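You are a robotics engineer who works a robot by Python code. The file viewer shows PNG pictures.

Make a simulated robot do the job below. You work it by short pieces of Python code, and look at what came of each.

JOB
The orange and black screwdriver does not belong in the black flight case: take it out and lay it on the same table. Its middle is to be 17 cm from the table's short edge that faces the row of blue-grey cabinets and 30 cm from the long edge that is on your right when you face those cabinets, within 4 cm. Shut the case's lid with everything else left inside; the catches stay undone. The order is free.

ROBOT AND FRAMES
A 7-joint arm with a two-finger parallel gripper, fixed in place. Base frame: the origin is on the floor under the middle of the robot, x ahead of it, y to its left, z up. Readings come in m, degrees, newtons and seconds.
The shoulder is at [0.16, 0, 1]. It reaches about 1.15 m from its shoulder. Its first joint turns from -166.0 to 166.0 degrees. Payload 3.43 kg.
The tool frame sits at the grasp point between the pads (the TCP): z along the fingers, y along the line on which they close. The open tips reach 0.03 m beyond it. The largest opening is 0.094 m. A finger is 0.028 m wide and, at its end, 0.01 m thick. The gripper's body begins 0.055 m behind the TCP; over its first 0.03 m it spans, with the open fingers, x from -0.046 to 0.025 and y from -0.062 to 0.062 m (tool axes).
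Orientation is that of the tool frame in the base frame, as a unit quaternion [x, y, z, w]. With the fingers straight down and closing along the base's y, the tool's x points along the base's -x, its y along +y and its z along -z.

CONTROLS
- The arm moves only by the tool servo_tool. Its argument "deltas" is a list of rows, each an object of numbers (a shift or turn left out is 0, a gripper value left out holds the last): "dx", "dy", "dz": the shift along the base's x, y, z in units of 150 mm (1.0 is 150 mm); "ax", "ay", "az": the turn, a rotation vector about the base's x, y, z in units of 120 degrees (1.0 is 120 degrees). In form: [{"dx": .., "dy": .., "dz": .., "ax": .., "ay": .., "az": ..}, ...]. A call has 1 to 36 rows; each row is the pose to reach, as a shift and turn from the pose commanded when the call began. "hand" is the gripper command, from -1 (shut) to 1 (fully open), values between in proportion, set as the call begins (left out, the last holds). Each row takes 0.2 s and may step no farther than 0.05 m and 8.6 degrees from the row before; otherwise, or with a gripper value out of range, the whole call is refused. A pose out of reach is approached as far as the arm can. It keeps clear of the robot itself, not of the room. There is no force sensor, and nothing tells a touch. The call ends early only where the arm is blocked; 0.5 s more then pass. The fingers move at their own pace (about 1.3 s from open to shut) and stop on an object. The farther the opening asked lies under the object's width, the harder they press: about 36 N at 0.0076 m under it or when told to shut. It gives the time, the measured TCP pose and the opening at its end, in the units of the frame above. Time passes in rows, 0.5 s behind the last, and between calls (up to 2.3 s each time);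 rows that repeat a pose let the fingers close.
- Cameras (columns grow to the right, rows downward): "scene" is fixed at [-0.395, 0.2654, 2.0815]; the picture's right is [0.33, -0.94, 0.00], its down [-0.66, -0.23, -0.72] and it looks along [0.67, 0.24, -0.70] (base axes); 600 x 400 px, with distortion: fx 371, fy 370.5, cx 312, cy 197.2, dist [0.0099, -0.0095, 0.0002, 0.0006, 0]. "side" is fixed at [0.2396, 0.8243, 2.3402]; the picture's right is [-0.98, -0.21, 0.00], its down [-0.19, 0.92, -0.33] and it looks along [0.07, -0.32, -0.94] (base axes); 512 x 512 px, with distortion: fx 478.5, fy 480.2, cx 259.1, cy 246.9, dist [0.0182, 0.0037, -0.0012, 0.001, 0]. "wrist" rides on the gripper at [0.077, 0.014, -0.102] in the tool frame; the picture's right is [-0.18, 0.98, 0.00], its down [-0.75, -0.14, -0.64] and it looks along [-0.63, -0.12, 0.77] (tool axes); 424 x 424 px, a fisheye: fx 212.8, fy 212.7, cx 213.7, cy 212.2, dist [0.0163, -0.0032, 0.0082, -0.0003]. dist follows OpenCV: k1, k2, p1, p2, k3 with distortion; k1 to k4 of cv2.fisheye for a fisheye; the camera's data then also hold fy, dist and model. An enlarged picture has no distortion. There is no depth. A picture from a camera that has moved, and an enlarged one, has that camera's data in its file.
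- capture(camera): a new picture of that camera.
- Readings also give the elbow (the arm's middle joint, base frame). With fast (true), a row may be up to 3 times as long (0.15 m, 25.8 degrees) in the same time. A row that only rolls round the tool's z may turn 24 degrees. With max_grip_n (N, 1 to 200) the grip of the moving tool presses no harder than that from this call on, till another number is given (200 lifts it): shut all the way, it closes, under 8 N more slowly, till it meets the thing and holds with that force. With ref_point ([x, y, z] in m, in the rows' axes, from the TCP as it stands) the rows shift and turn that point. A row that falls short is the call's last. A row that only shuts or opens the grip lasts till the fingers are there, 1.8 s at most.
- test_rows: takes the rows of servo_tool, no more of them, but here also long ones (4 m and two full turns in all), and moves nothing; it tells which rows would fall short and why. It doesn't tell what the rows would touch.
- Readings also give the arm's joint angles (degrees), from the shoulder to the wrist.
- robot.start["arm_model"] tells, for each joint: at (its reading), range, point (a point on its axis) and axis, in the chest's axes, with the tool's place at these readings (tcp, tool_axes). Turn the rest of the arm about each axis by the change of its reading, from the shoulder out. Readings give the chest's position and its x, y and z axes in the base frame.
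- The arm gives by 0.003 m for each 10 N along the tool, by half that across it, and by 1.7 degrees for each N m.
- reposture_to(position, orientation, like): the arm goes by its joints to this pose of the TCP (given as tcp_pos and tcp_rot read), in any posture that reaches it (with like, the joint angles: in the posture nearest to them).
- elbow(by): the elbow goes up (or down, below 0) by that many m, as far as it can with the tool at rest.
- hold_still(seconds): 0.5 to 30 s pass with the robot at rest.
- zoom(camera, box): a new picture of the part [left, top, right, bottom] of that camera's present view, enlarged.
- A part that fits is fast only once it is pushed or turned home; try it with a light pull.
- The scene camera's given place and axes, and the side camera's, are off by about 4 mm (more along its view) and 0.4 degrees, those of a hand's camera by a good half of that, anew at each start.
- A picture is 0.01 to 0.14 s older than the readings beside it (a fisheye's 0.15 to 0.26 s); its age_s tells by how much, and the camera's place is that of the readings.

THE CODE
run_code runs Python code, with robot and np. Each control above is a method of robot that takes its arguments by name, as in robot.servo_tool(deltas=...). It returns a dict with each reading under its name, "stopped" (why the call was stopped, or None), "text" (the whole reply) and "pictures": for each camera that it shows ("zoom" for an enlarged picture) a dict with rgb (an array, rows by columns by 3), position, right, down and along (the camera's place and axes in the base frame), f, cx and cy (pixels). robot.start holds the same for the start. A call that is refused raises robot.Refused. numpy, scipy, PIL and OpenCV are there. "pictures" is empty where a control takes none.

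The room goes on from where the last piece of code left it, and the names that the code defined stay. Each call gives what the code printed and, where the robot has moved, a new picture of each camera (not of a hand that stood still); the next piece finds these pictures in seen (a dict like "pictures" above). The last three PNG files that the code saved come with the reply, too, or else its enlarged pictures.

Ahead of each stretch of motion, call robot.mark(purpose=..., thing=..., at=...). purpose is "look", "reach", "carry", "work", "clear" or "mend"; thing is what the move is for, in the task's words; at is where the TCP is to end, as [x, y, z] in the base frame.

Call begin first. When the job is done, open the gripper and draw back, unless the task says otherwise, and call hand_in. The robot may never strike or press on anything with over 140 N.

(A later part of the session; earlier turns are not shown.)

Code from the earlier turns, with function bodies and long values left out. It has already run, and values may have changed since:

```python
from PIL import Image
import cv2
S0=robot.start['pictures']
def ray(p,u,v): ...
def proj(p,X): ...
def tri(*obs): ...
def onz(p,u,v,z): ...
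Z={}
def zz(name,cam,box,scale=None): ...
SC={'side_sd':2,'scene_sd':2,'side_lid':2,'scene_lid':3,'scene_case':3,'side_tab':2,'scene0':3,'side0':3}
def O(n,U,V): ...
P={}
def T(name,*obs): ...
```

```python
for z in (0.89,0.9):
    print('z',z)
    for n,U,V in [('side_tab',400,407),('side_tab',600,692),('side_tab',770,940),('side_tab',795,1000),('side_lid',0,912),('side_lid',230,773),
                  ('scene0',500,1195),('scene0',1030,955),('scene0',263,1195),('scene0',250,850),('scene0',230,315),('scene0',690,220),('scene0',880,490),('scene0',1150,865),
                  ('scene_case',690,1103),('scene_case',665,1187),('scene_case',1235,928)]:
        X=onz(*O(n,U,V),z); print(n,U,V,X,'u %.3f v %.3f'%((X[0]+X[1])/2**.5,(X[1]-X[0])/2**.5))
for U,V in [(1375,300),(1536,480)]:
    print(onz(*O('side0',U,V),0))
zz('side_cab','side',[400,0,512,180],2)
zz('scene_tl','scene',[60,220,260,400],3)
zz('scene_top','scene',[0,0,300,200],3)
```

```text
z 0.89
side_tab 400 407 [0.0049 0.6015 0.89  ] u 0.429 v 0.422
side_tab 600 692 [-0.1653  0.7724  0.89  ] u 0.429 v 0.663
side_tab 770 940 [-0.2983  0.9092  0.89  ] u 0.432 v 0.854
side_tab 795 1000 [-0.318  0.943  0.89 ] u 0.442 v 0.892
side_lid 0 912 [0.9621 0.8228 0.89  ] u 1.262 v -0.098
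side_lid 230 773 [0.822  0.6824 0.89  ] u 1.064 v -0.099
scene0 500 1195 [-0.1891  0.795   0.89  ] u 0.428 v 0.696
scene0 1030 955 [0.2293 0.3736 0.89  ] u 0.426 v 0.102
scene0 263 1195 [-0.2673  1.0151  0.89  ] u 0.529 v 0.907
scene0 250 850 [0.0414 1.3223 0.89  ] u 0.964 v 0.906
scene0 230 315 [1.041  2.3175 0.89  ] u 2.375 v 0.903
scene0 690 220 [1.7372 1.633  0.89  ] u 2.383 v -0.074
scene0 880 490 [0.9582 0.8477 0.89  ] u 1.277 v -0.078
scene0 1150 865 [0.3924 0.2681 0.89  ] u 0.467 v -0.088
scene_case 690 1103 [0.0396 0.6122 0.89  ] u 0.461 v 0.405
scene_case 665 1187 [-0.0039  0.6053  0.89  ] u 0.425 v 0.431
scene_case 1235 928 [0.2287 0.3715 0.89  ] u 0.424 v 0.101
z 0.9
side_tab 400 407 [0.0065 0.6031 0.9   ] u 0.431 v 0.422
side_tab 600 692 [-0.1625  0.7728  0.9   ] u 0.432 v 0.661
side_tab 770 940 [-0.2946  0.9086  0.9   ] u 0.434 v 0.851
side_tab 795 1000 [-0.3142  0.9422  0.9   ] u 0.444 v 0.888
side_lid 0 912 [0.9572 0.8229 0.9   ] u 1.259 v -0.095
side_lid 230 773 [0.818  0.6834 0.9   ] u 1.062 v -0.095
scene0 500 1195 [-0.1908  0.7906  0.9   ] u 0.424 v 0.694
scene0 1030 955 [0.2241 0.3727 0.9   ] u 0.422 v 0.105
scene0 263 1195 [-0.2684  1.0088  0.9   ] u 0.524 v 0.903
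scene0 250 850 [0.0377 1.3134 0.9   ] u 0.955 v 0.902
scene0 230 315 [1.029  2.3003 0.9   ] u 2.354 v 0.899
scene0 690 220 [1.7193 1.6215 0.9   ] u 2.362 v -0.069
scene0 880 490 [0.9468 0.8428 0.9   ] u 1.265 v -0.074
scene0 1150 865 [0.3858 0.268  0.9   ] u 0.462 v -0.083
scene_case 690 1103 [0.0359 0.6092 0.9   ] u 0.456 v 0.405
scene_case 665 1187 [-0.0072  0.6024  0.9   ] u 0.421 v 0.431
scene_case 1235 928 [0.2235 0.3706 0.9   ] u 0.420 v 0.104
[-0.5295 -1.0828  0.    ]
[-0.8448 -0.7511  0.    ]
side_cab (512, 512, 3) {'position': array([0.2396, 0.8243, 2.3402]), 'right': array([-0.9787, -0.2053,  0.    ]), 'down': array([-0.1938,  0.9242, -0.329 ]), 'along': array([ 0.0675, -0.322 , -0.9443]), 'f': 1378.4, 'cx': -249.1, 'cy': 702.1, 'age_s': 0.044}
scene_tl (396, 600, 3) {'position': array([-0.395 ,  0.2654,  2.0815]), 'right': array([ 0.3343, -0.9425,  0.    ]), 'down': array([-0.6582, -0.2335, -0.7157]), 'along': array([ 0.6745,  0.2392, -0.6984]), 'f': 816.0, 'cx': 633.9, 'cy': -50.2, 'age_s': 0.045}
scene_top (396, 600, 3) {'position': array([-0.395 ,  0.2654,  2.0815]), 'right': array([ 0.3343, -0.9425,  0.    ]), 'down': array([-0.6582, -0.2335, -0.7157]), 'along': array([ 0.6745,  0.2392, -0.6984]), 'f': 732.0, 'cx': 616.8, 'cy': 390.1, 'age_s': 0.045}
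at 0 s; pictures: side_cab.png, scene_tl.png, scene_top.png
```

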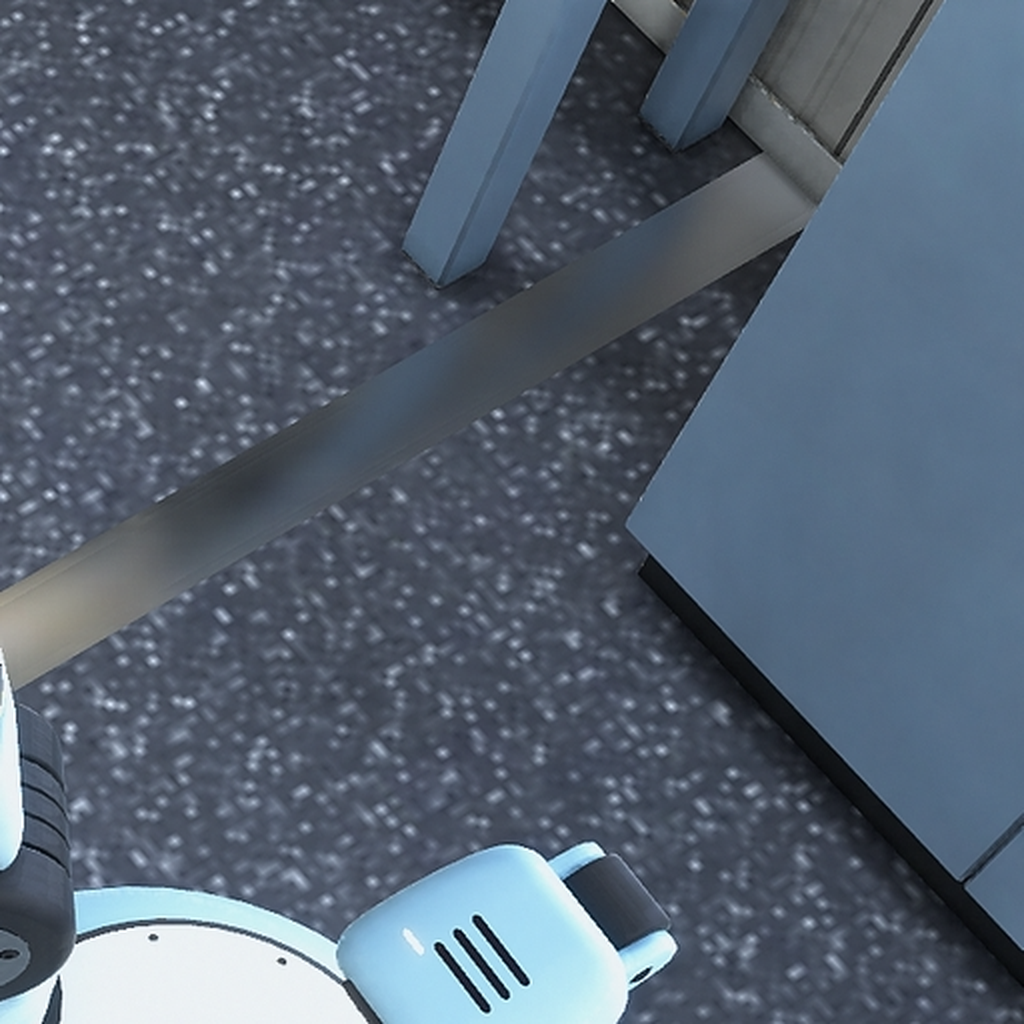

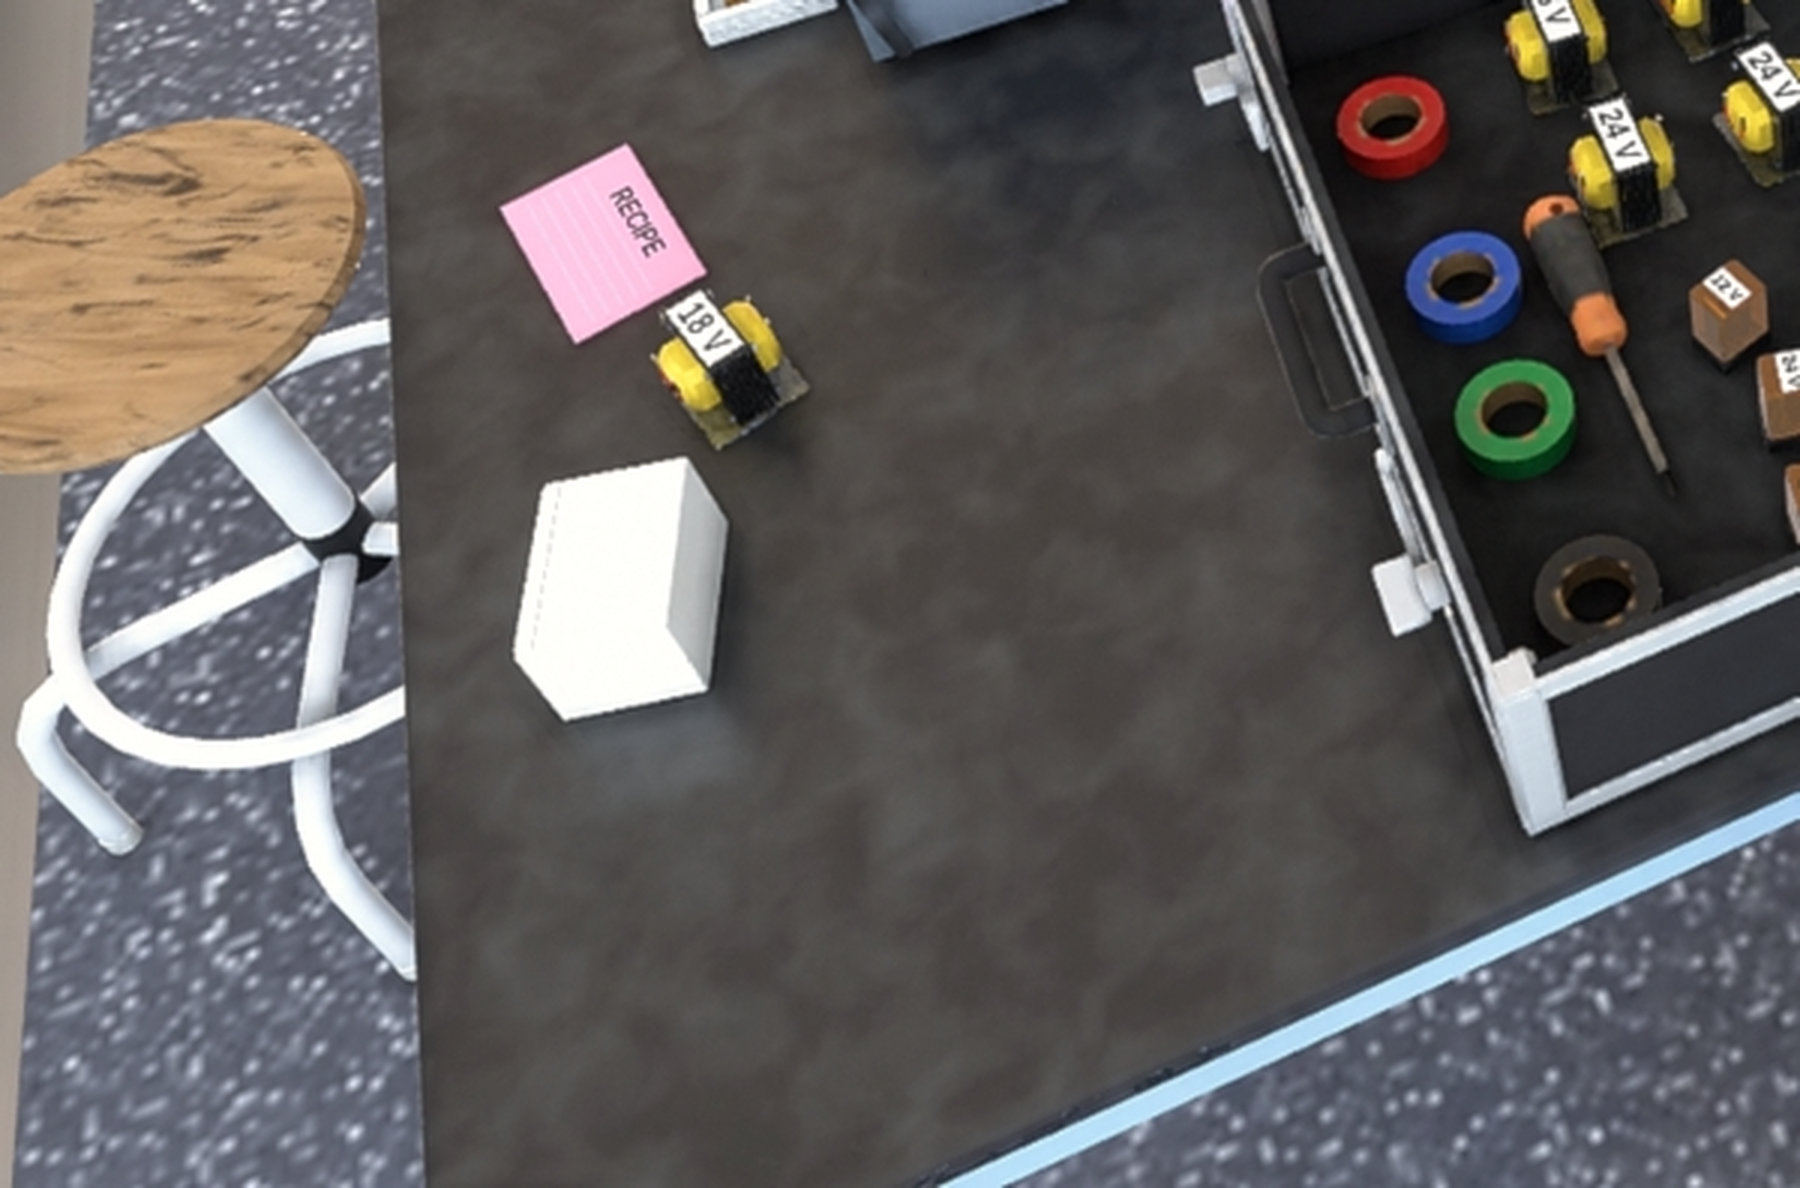

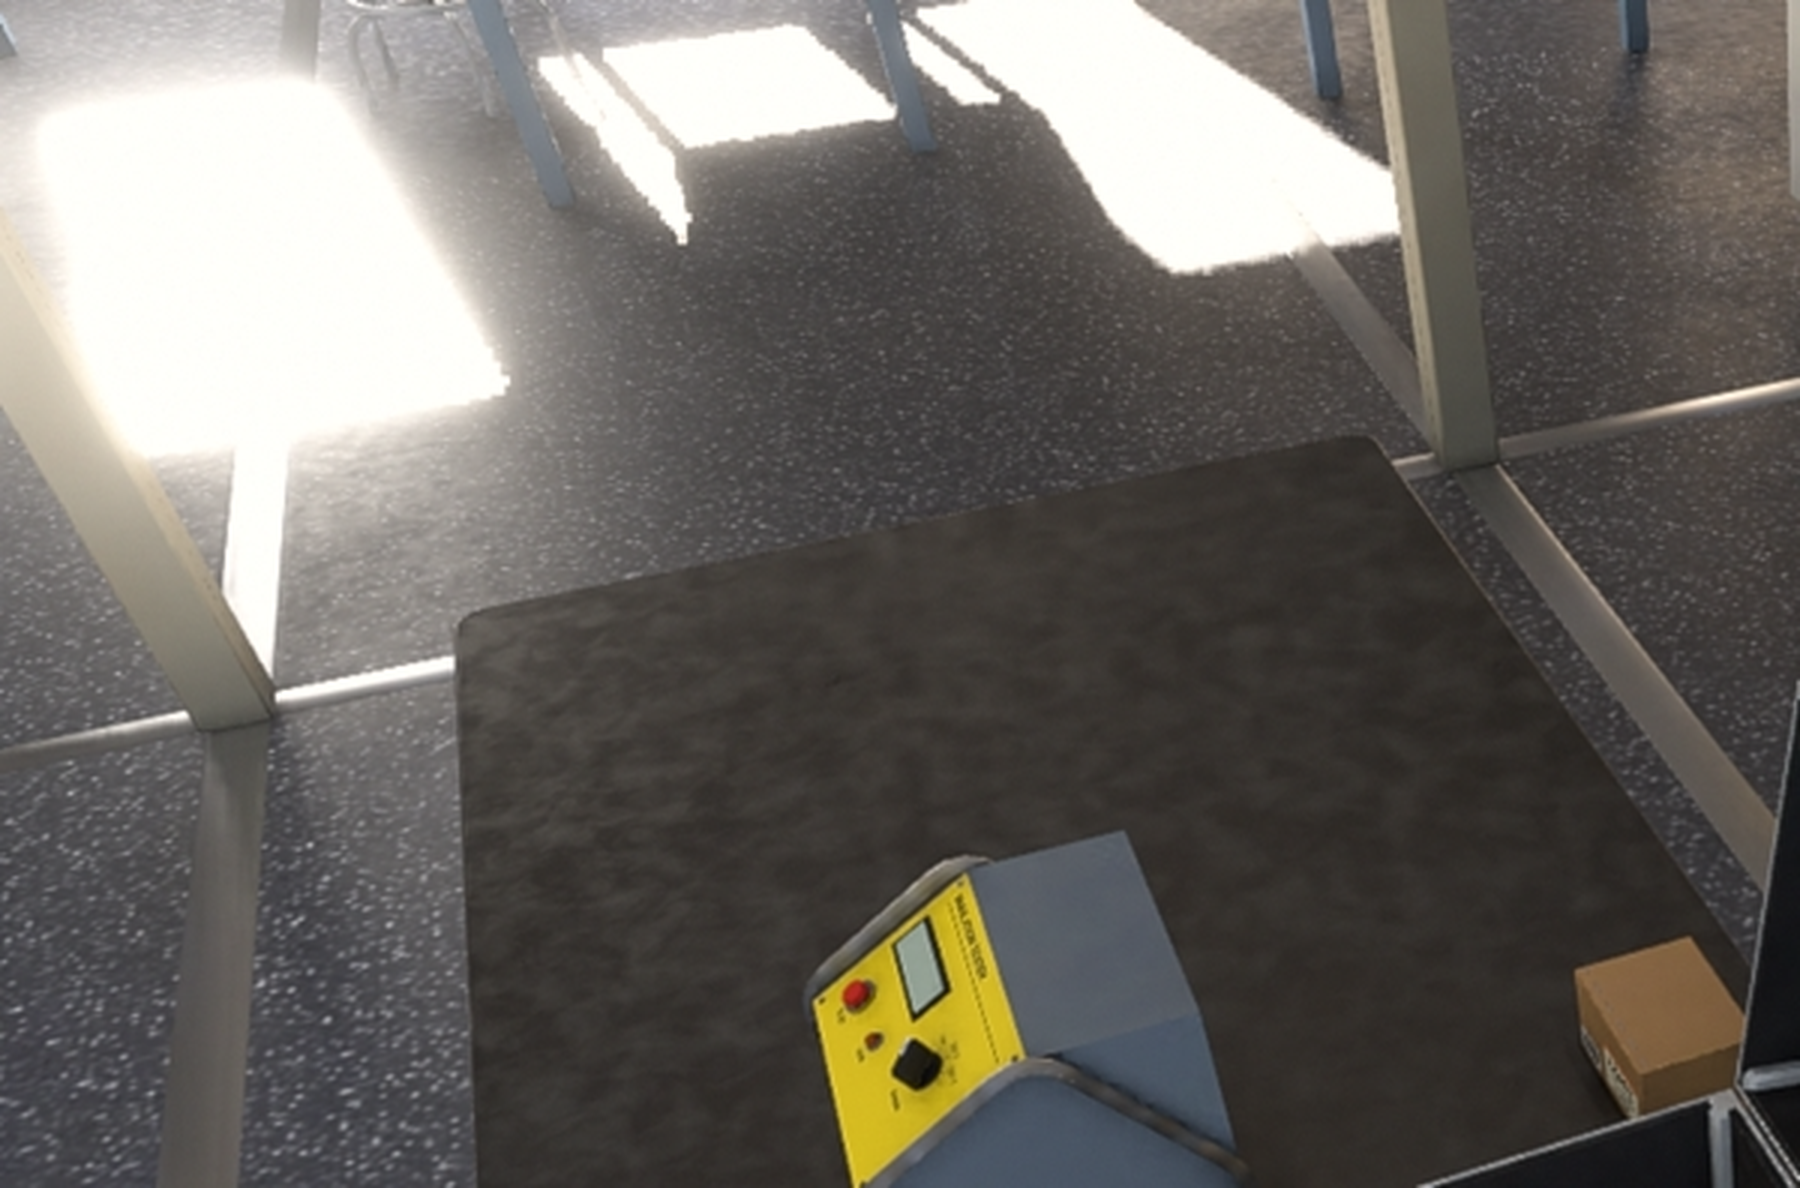

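```python
zz('side_tabz','side',[105,165,190,250],2); SC['side_tabz']=2
zz('scene_tabz','scene',[305,100,405,166],3); SC['scene_tabz']=3
zz('side_grip','side',[60,35,145,120],2); SC['side_grip']=2
SC['scene_tl']=3
```

```text
side_tabz (512, 512, 3) {'position': array([0.2396, 0.8243, 2.3402]), 'right': array([-0.9787, -0.2053,  0.    ]), 'down': array([-0.1938,  0.9242, -0.329 ]), 'along': array([ 0.0675, -0.322 , -0.9443]), 'f': 2884.0, 'cx': 927.9, 'cy': 492.0, 'age_s': 0.044}
scene_tabz (396, 600, 3) {'position': array([-0.395 ,  0.2654,  2.0815]), 'right': array([ 0.3343, -0.9425,  0.    ]), 'down': array([-0.6582, -0.2335, -0.7157]), 'along': array([ 0.6745,  0.2392, -0.6984]), 'f': 2221.1, 'cx': 42.8, 'cy': 582.3, 'age_s': 0.045}
side_grip (512, 512, 3) {'position': array([0.2396, 0.8243, 2.3402]), 'right': array([-0.9787, -0.2053,  0.    ]), 'down': array([-0.1938,  0.9242, -0.329 ]), 'along': array([ 0.0675, -0.322 , -0.9443]), 'f': 2892.5, 'cx': 1198.5, 'cy': 1270.1, 'age_s': 0.044}
at 0 s; pictures: side_tabz.png, scene_tabz.png, side_grip.png
```

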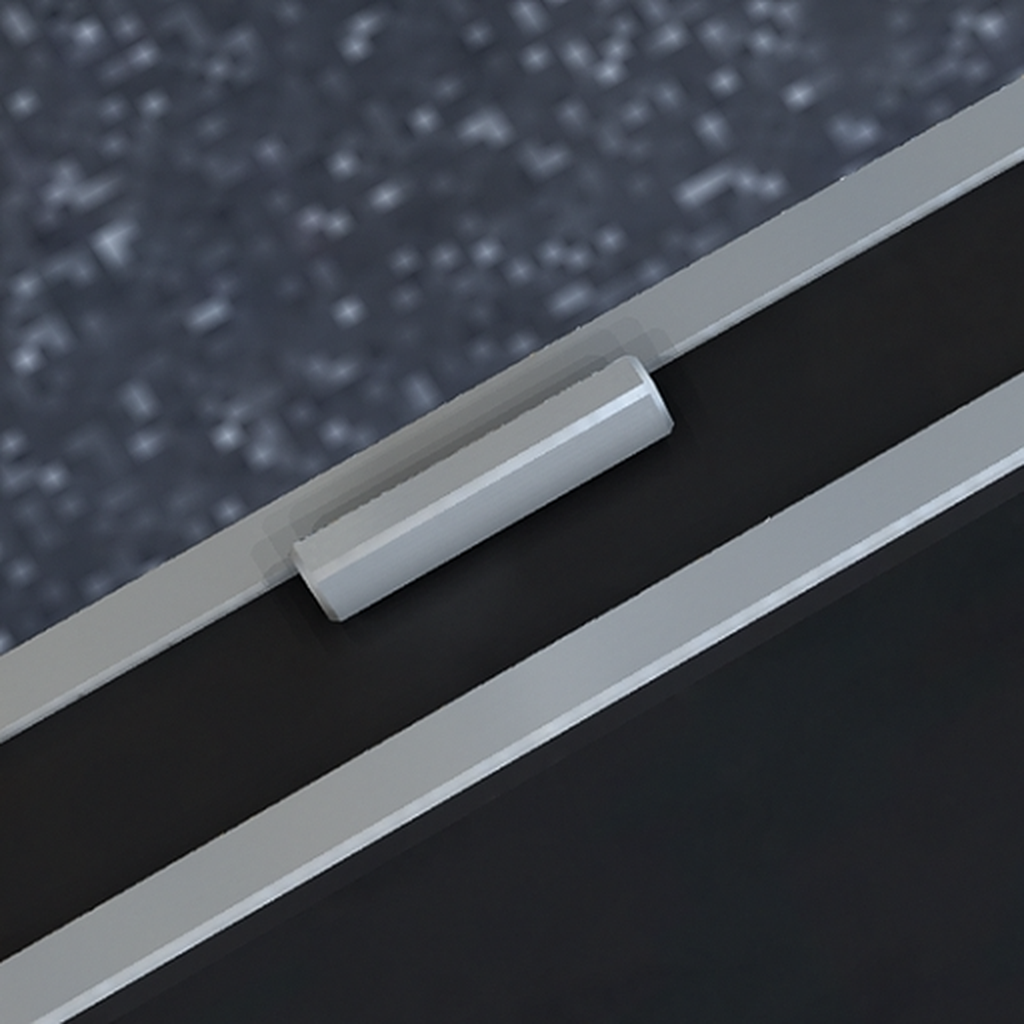

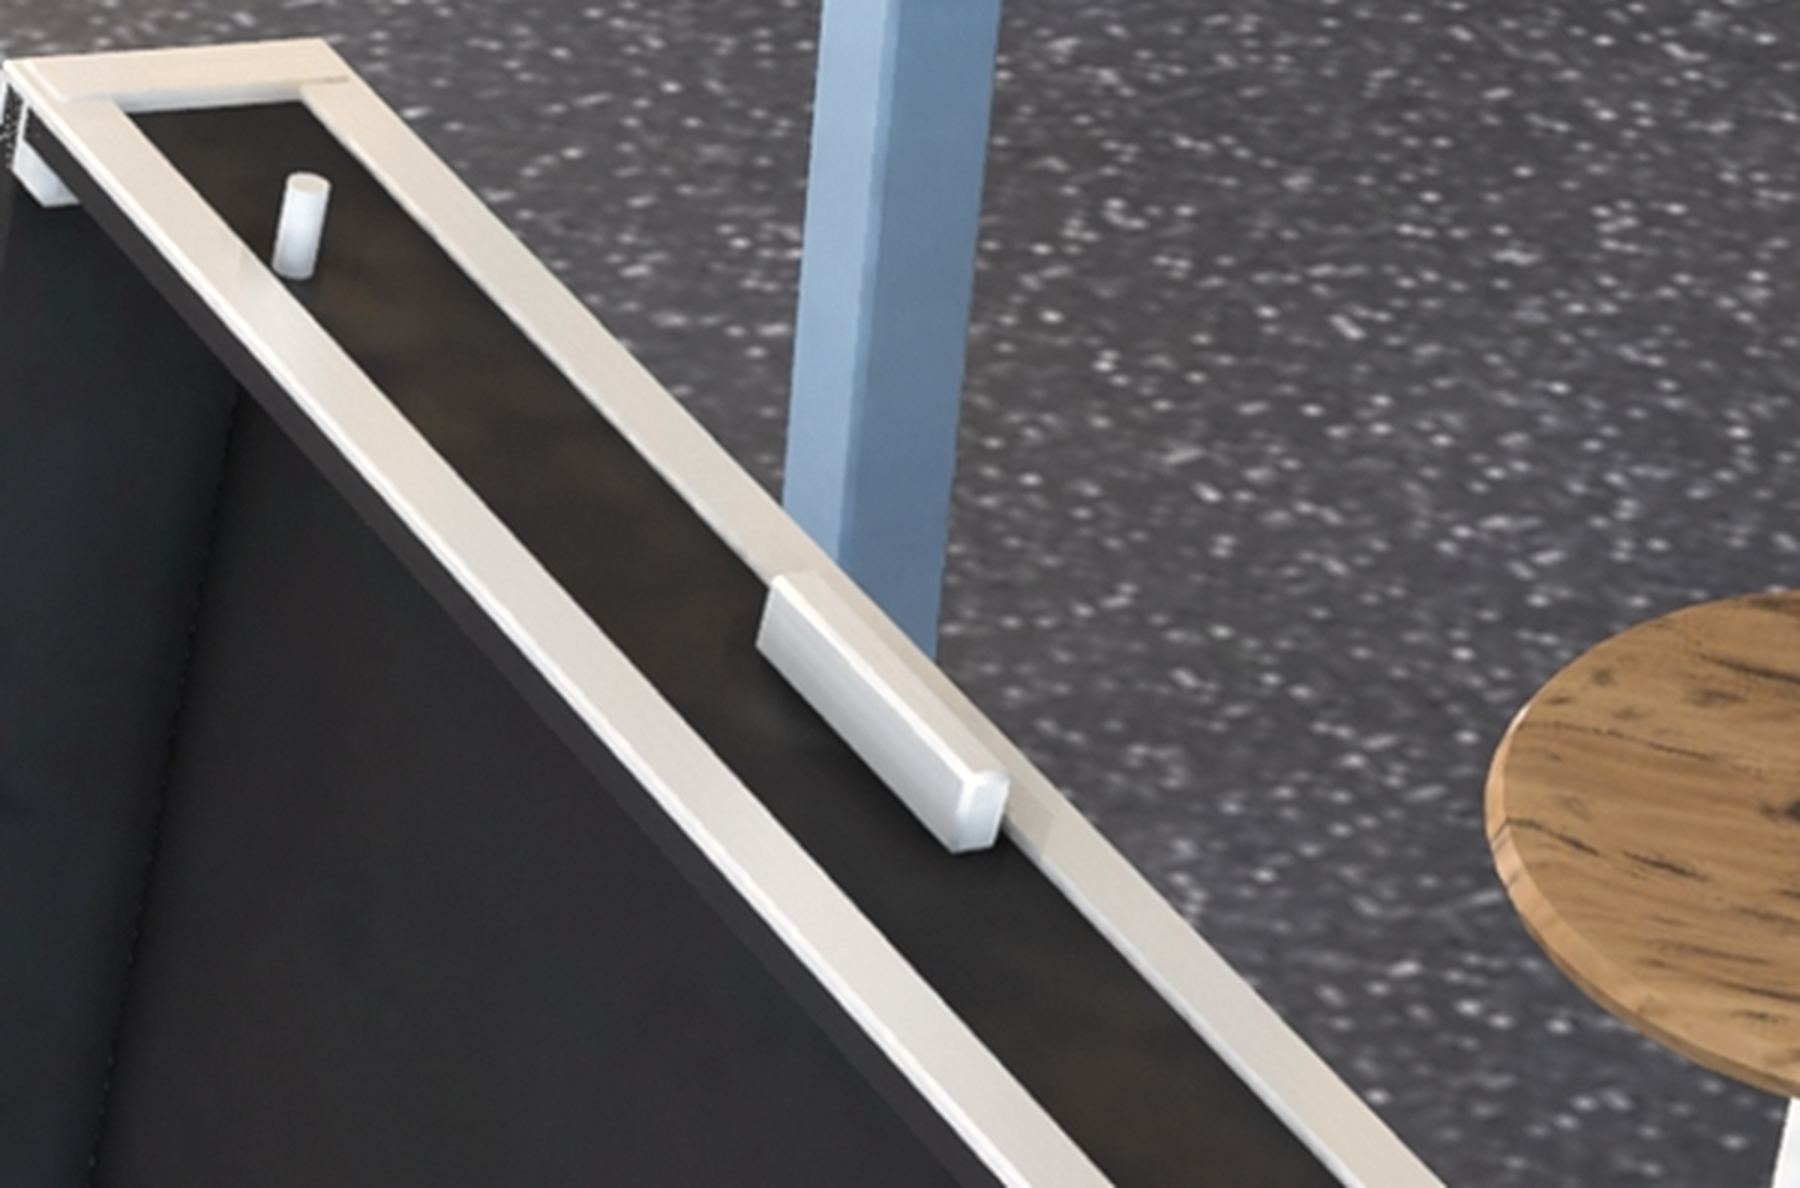

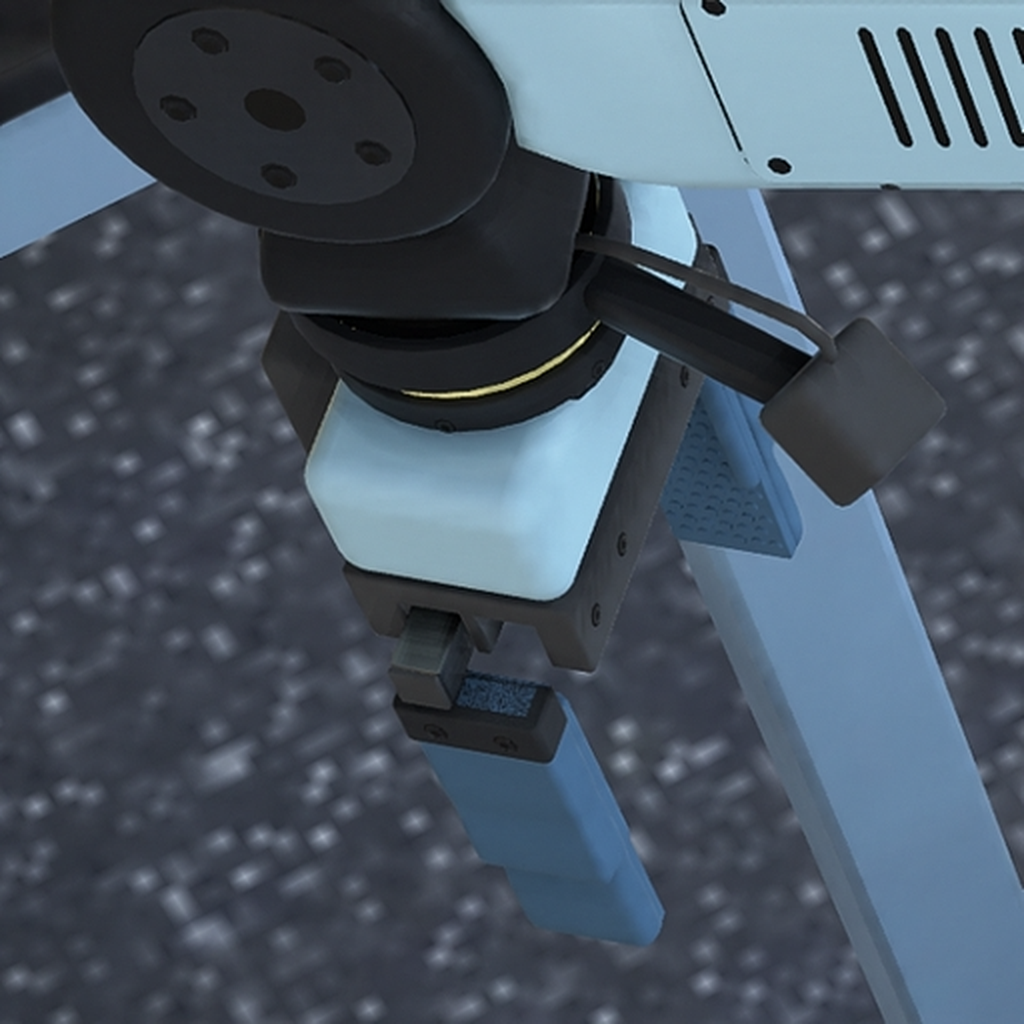

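```python
zz('scene_grip','scene',[415,95,515,161],3); SC['scene_grip']=3
zz('scene_hinge','scene',[310,245,410,311],3); SC['scene_hinge']=3
zz('side_hinge','side',[230,200,315,285],2); SC['side_hinge']=2
```

```text
scene_grip (396, 600, 3) {'position': array([-0.395 ,  0.2654,  2.0815]), 'right': array([ 0.3343, -0.9425,  0.    ]), 'down': array([-0.6582, -0.2335, -0.7157]), 'along': array([ 0.6745,  0.2392, -0.6984]), 'f': 2223.9, 'cx': -614.7, 'cy': 612.4, 'age_s': 0.045}
scene_hinge (396, 600, 3) {'position': array([-0.395 ,  0.2654,  2.0815]), 'right': array([ 0.3343, -0.9425,  0.    ]), 'down': array([-0.6582, -0.2335, -0.7157]), 'along': array([ 0.6745,  0.2392, -0.6984]), 'f': 2223.9, 'cx': 12.6, 'cy': -286.7, 'age_s': 0.045}
side_hinge (512, 512, 3) {'position': array([0.2396, 0.8243, 2.3402]), 'right': array([-0.9787, -0.2053,  0.    ]), 'down': array([-0.1938,  0.9242, -0.329 ]), 'along': array([ 0.0675, -0.322 , -0.9443]), 'f': 2881.2, 'cx': 175.3, 'cy': 282.2, 'age_s': 0.044}
at 0 s; pictures: scene_grip.png, scene_hinge.png, side_hinge.png
```

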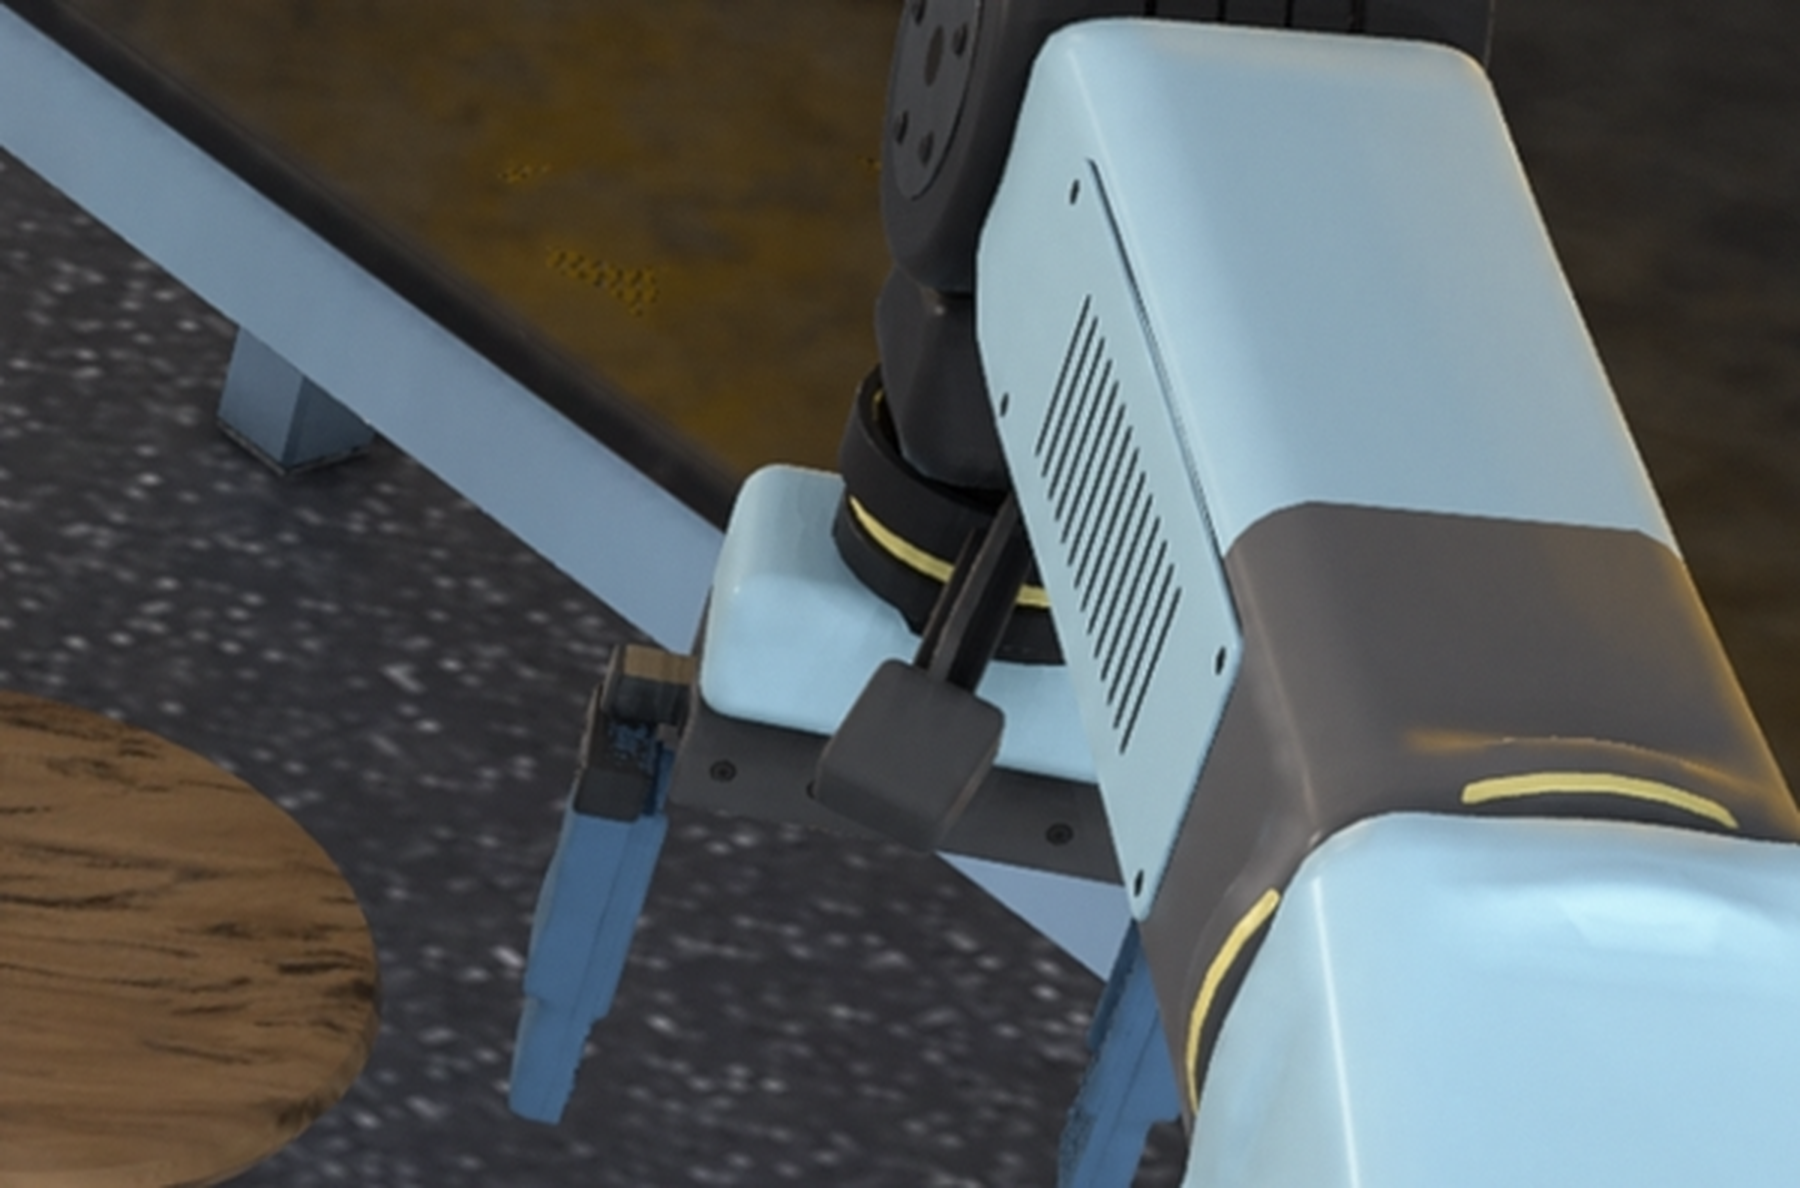

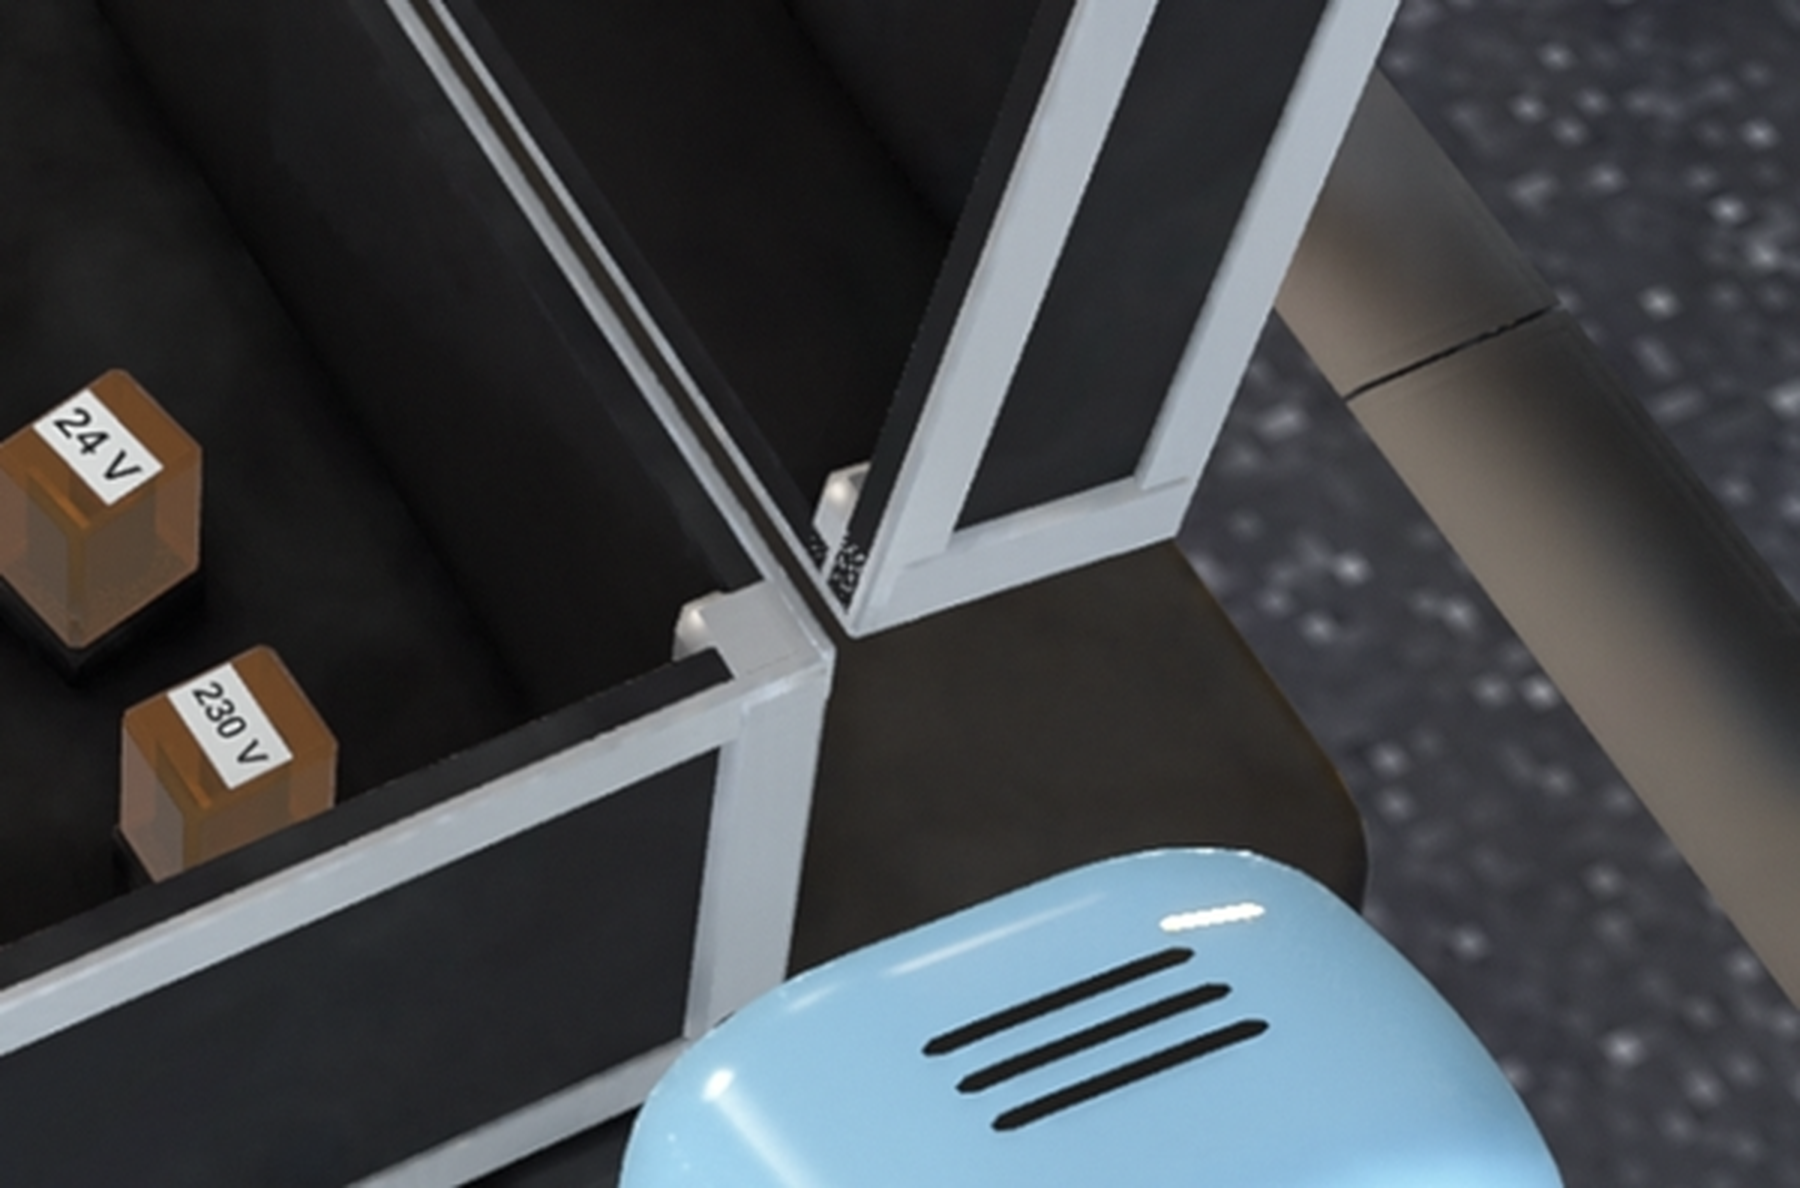

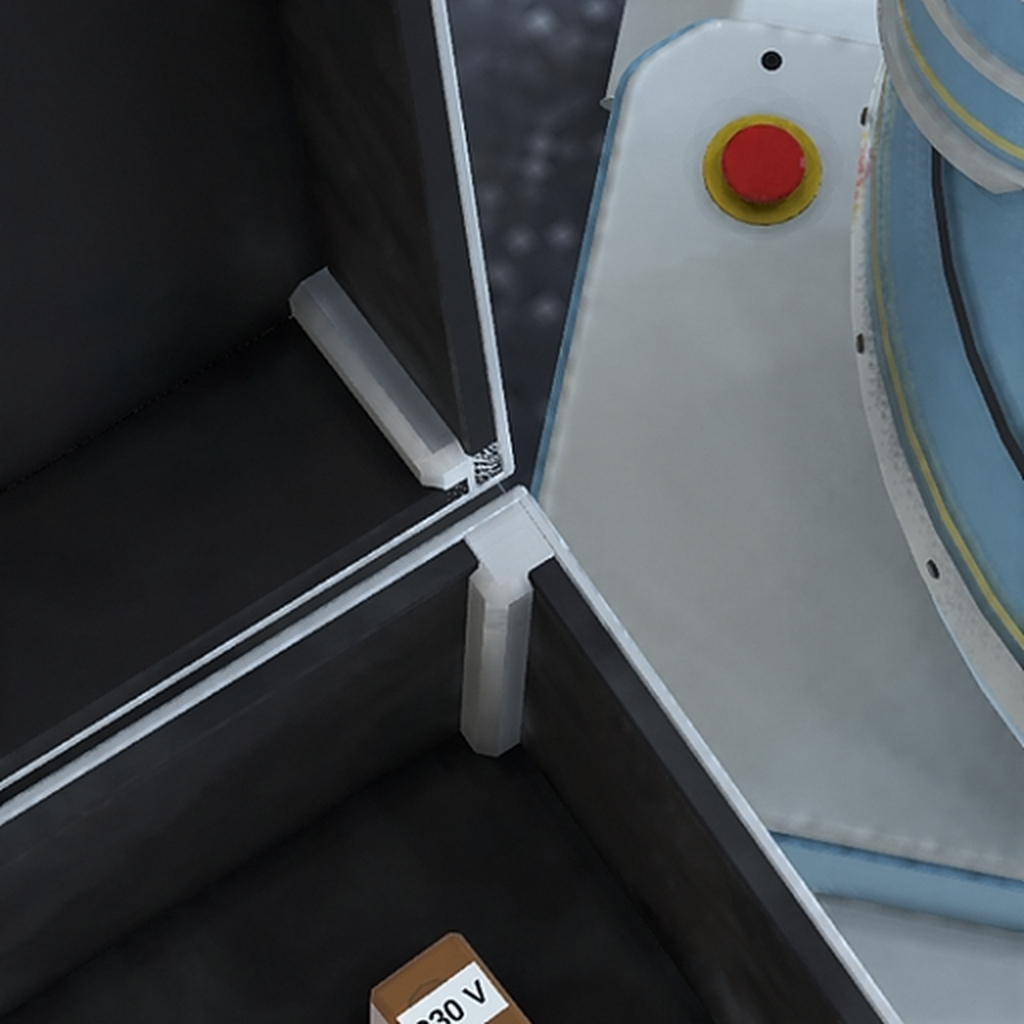

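```python
eu=np.array([1,1,0])/2**.5; ev=np.array([-1,1,0])/2**.5; ez=np.array([0,0,1.])
def uvz(X): X=np.array(X); return np.array([X@eu,X@ev,X[2]])
def W(u,v,z): return u*eu+v*ev+z*ez
def T(name,*obs):
    X,e=tri(*[O(*o) for o in obs]); P[name]=X; print(name,X,'uvz',uvz(X),e); return X
def PJ(n,X): return (proj(Z[n],X)+.5)*SC[n]-.5
tcp=np.array(robot.start['tcp_pos'])
for nm,d in [('tip +y outer -x',[-.014,.057,-.03]),('tip +y inner -x',[-.014,.047,-.03]),('tip +y outer +x',[.014,.057,-.03]),('tip -y inner -x',[-.014,-.047,-.03]),('cam',[-.077,.014,.102])]:
    print(nm,PJ('side_grip',tcp+d),PJ('scene_grip',tcp+d))
T('finger tip outer',('side_grip',650,946),('scene_grip',511,1110))
T('screw1',('side_grip',596,614),('scene_grip',722,771))
T('screw2',('side_grip',622,544),('scene_grip',815,790))
T('screw3',('side_grip',685,376),('scene_grip',1058,833))
T('wristcap',('side_grip',274,109),('scene_grip',933,60))
T('panel screw',('side_grip',779,165),('scene_grip',1004,405))
T('panel screw2',('side_grip',714,7),('scene_grip',1075,191))
print('wrist centre',np.array(robot.start['chest position'])+robot.start['arm_model']['point'][5])
T('tab top near inner',('side_tabz',646,385),('scene_tabz',967,778))
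T('tab bottom near inner',('side_tabz',671,429),('scene_tabz',953,851))
T('tab bottom far inner',('side_tabz',340,622),('scene_tabz',757,645))
T('tab top far inner',('side_tabz',312,571),('scene_tabz',778,578))
T('tab top near outer',('side_tabz',630,356),('scene_tabz',998,771))
T('lidcorner',('side_hinge',513,473),('scene_hinge',853,635))
T('basecorner',('side_hinge',523,487),('scene_hinge',834,650))
T('relay230',('side_hinge',474,964),('scene_hinge',293,755))
T('head',('side0',1288,510),('scene0',1113,909))
```

```text
tip +y outer -x [654.0268 942.5882] [ 546.6502 1078.8033]
tip +y inner -x [667.7591 904.6517] [ 598.0021 1089.1055]
tip +y outer +x [532.0208 920.2899] [559.4105 998.7688]
tip -y inner -x [793.5276 557.207 ] [1089.8536 1187.7808]
cam [833.3294 428.1657] [945.8237 746.3156]
finger tip outer [0.7689 0.1712 1.2499] uvz [ 0.6647 -0.4226  1.2499] [0.0042, 0.0042]
screw1 [0.758  0.1537 1.344 ] uvz [ 0.6447 -0.4273  1.344 ] [0.0043, 0.0043]
screw2 [0.7578 0.1364 1.3441] uvz [ 0.6323 -0.4393  1.3441] [0.0046, 0.0046]
screw3 [0.758  0.0929 1.3443] uvz [ 0.6016 -0.4703  1.3443] [0.0042, 0.0042]
wristcap [0.776  0.1552 1.4843] uvz [ 0.6584 -0.439   1.4843] [0.0045, 0.0045]
panel screw [0.6904 0.1351 1.4682] uvz [ 0.5838 -0.3927  1.4682] [0.004, 0.004]
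panel screw2 [0.6915 0.1355 1.5083] uvz [ 0.5848 -0.3931  1.5083] [0.0038, 0.0038]
wrist centre [0.7815 0.1125 1.4921]
tab top near inner [0.5399 0.4405 1.4005] uvz [ 0.6932 -0.0703  1.4005] [0.0036, 0.0036]
tab bottom near inner [0.5381 0.4415 1.3857] uvz [ 0.6927 -0.0683  1.3857] [0.0032, 0.0032]
tab bottom far inner [0.5857 0.4902 1.3861] uvz [ 0.7608 -0.0675  1.3861] [0.0031, 0.0031]
tab top far inner [0.5878 0.4874 1.4001] uvz [ 0.7603 -0.071   1.4001] [0.0037, 0.0037]
tab top near outer [0.5441 0.4358 1.4004] uvz [ 0.6929 -0.0766  1.4004] [0.0038, 0.0038]
lidcorner [0.298  0.351  1.0366] uvz [0.4589 0.0375 1.0366] [0.0025, 0.0025]
basecorner [0.2949 0.3535 1.0349] uvz [0.4585 0.0414 1.0349] [0.0026, 0.0026]
relay230 [0.2855 0.4523 0.9613] uvz [0.5216 0.118  0.9613] [0.0025, 0.0025]
head [-0.0106  0.2806  1.4427] uvz [0.1909 0.2059 1.4427] [0.0024, 0.0024]
at 0 s; pictures: none, as the robot has not moved
```

```python
from scipy.spatial.transform import Rotation as Rot, Slerp
from scipy.interpolate import CubicSpline, BSpline
from scipy.optimize import least_squares
AM=robot.start['arm_model']; CH=np.array(robot.start['chest position']); CA=np.array(robot.start['chest axes'])
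print(CA)
q0=np.array(AM['at']); APT=np.array(AM['point']); AAX=np.array(AM['axis']); RNG=np.array(AM['range'])
def fk(q,all=False):
    R=np.eye(3); t=np.zeros(3); Ts=[]
    for i in range(7):
        Ri=Rot.from_rotvec(AAX[i]/np.linalg.norm(AAX[i])*np.radians(q[i]-q0[i])).as_matrix()
        ti=APT[i]-Ri@APT[i]
        t=R@ti+t; R=R@Ri; Ts.append((R.copy(),t.copy()))
    p=CH+CA.T@(R@np.array(AM['tcp'])+t); Rt=CA.T@R@np.array(AM['tool_axes']).T
    if all:
        pts=[CH+CA.T@(Ts[i][0]@APT[i]+Ts[i][1]) for i in range(7)]
        return p,Rt,pts,Ts
    return p,Rt
print(fk(q0,True)[:3])
def ik(p,R,qi,q3=None,w=1e-3):
    def f(q):
        pp,RR=fk(q)
        r=np.r_[(pp-p)*10,Rot.from_matrix(RR@R.T).as_rotvec()*2]
        if q3 is None: return np.r_[r,w*np.radians(q-qi)]
        return np.r_[r,np.radians(q[2]-q3)]
    s=least_squares(f,np.clip(qi,RNG[:,0]+.01,RNG[:,1]-.01),bounds=(RNG[:,0],RNG[:,1]))
    return s.x,np.linalg.norm(s.fun[:6])
CMD={'p':np.array(robot.start['tcp_pos']),'R':Rot.from_quat(robot.start['tcp_rot'])}
def mkrows(poses):
    rows=[]
    for p,R in poses:
        d=(np.array(p)-CMD['p'])/0.15; a=np.degrees((R*CMD['R'].inv()).as_rotvec())/120
        rows.append(dict(dx=float(d[0]),dy=float(d[1]),dz=float(d[2]),ax=float(a[0]),ay=float(a[1]),az=float(a[2])))
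    return rows
def steps(poses):
    pp=[CMD['p']]+[p for p,R in poses]; RR=[CMD['R']]+[R for p,R in poses]
    return max(np.linalg.norm(pp[i+1]-pp[i]) for i in range(len(poses))),max(np.degrees((RR[i+1]*RR[i].inv()).magnitude()) for i in range(len(poses)))
def ease(n,a=0.25,b=0.25):
    t=np.linspace(0,1,2001); v=np.minimum(1,np.minimum((t+1e-6)/a,(1-t+1e-6)/b)); v=np.sin(v*np.pi/2)
    s=np.cumsum(v); s=(s-s[0])/(s[-1]-s[0]); return np.interp(np.arange(1,n+1)/n,t,s)
def curve(ctrl,Rend,n,r0=0.,r1=1.,a=0.25,b=0.25):
    c=np.array([CMD['p']]+list(ctrl)); k=min(3,len(c)-1)
    kn=np.r_[[0]*k,np.linspace(0,1,len(c)-k+1),[1]*k]
    X=BSpline(kn,c,k)(np.linspace(0,1,1001)); L=np.r_[0,np.cumsum(np.linalg.norm(np.diff(X,axis=0),axis=1))]
    sl=Slerp([0,1],Rot.concatenate([CMD['R'],Rend])); out=[]
    for s in ease(n,a,b):
        p=np.array([np.interp(s*L[-1],L,X[:,j]) for j in range(3)])
        x=np.clip((s-r0)/(r1-r0),0,1); x=0.5*x+0.5*x*x*(3-2*x)
        out.append((p,sl(x)))
    return out
LOG=[]
def go(poses,**kw):
    r=robot.servo_tool(deltas=mkrows(poses),**kw)
    CMD['p']=np.array(poses[-1][0]); CMD['R']=poses[-1][1]; LOG.append(r)
    print(r['text']); print('stopped',r['stopped'],'uvz',uvz(r['tcp_pos']),'err',np.array(r['tcp_pos'])-CMD['p'],'ang',np.degrees((Rot.from_quat(r['tcp_rot'])*CMD['R'].inv()).as_rotvec()),'elbow uvz',uvz(r['elbow']))
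    return r
Rdown=Rot.from_euler('z',45,degrees=True)*Rot.from_quat([0,1,0,0])
path1=curve([W(.63,-.42,1.44),W(.62,-.22,1.51),W(.63,0.02,1.51),W(.70,.24,1.46),W(.72,.265,1.28)],Rdown,28)
print(steps(path1))
for p,R in path1: print(uvz(p))
print(robot.test_rows(deltas=mkrows(path1))['text'])
```

```text
[[ 1.      0.     -0.0006]
 [ 0.      1.      0.    ]
 [ 0.0006  0.      1.    ]]
(array([0.7819, 0.1126, 1.2867]), array([[-1.    , -0.0005,  0.0001],
       [-0.0005,  1.    ,  0.0002],
       [-0.0001,  0.0002, -1.    ]]), [array([0.1611, 0.0006, 0.8394]), array([0.1611, 0.0006, 0.9994]), array([0.2042, 0.0098, 1.1422]), array([0.3453, 0.0379, 1.4628]), array([0.4858, 0.0623, 1.5011]), array([0.7818, 0.1125, 1.4917]), array([0.7819, 0.1125, 1.4217])])
(np.float64(0.04202293133745181), np.float64(2.451304713842998))
[ 0.6325 -0.472   1.2904]
[ 0.6323 -0.4671  1.3034]
[ 0.6318 -0.4584  1.324 ]
[ 0.6312 -0.4449  1.3505]
[ 0.6303 -0.4258  1.3804]
[ 0.6292 -0.4004  1.4107]
[ 0.6279 -0.3689  1.4379]
[ 0.6265 -0.3331  1.4598]
[ 0.6254 -0.2944  1.4759]
[ 0.6245 -0.254   1.4874]
[ 0.6241 -0.2128  1.4957]
[ 0.6244 -0.1712  1.5016]
[ 0.6257 -0.1293  1.5052]
[ 0.6284 -0.0874  1.5063]
[ 0.6327 -0.0456  1.5052]
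[ 0.6387 -0.0041  1.502 ]
[0.6462 0.0369 1.4972]
[0.6552 0.0775 1.4907]
[0.6652 0.117  1.4807]
[0.6758 0.1544 1.465 ]
[0.6865 0.1881 1.4423]
[0.6963 0.2159 1.413 ]
[0.7045 0.2361 1.38  ]
[0.7106 0.2495 1.3478]
[0.715  0.2576 1.3197]
[0.7179 0.2621 1.2981]
[0.7195 0.2643 1.2846]
[0.72  0.265 1.28 ]
would fall short: row 16, 17, 18, 19, 20 (row 16: joint 6 at its end (1 is at the shoulder); short by 0.031 m and 2.0 degrees; another posture of the arm reaches the last pose)
at 0 s; pictures: scene, wrist, side
```

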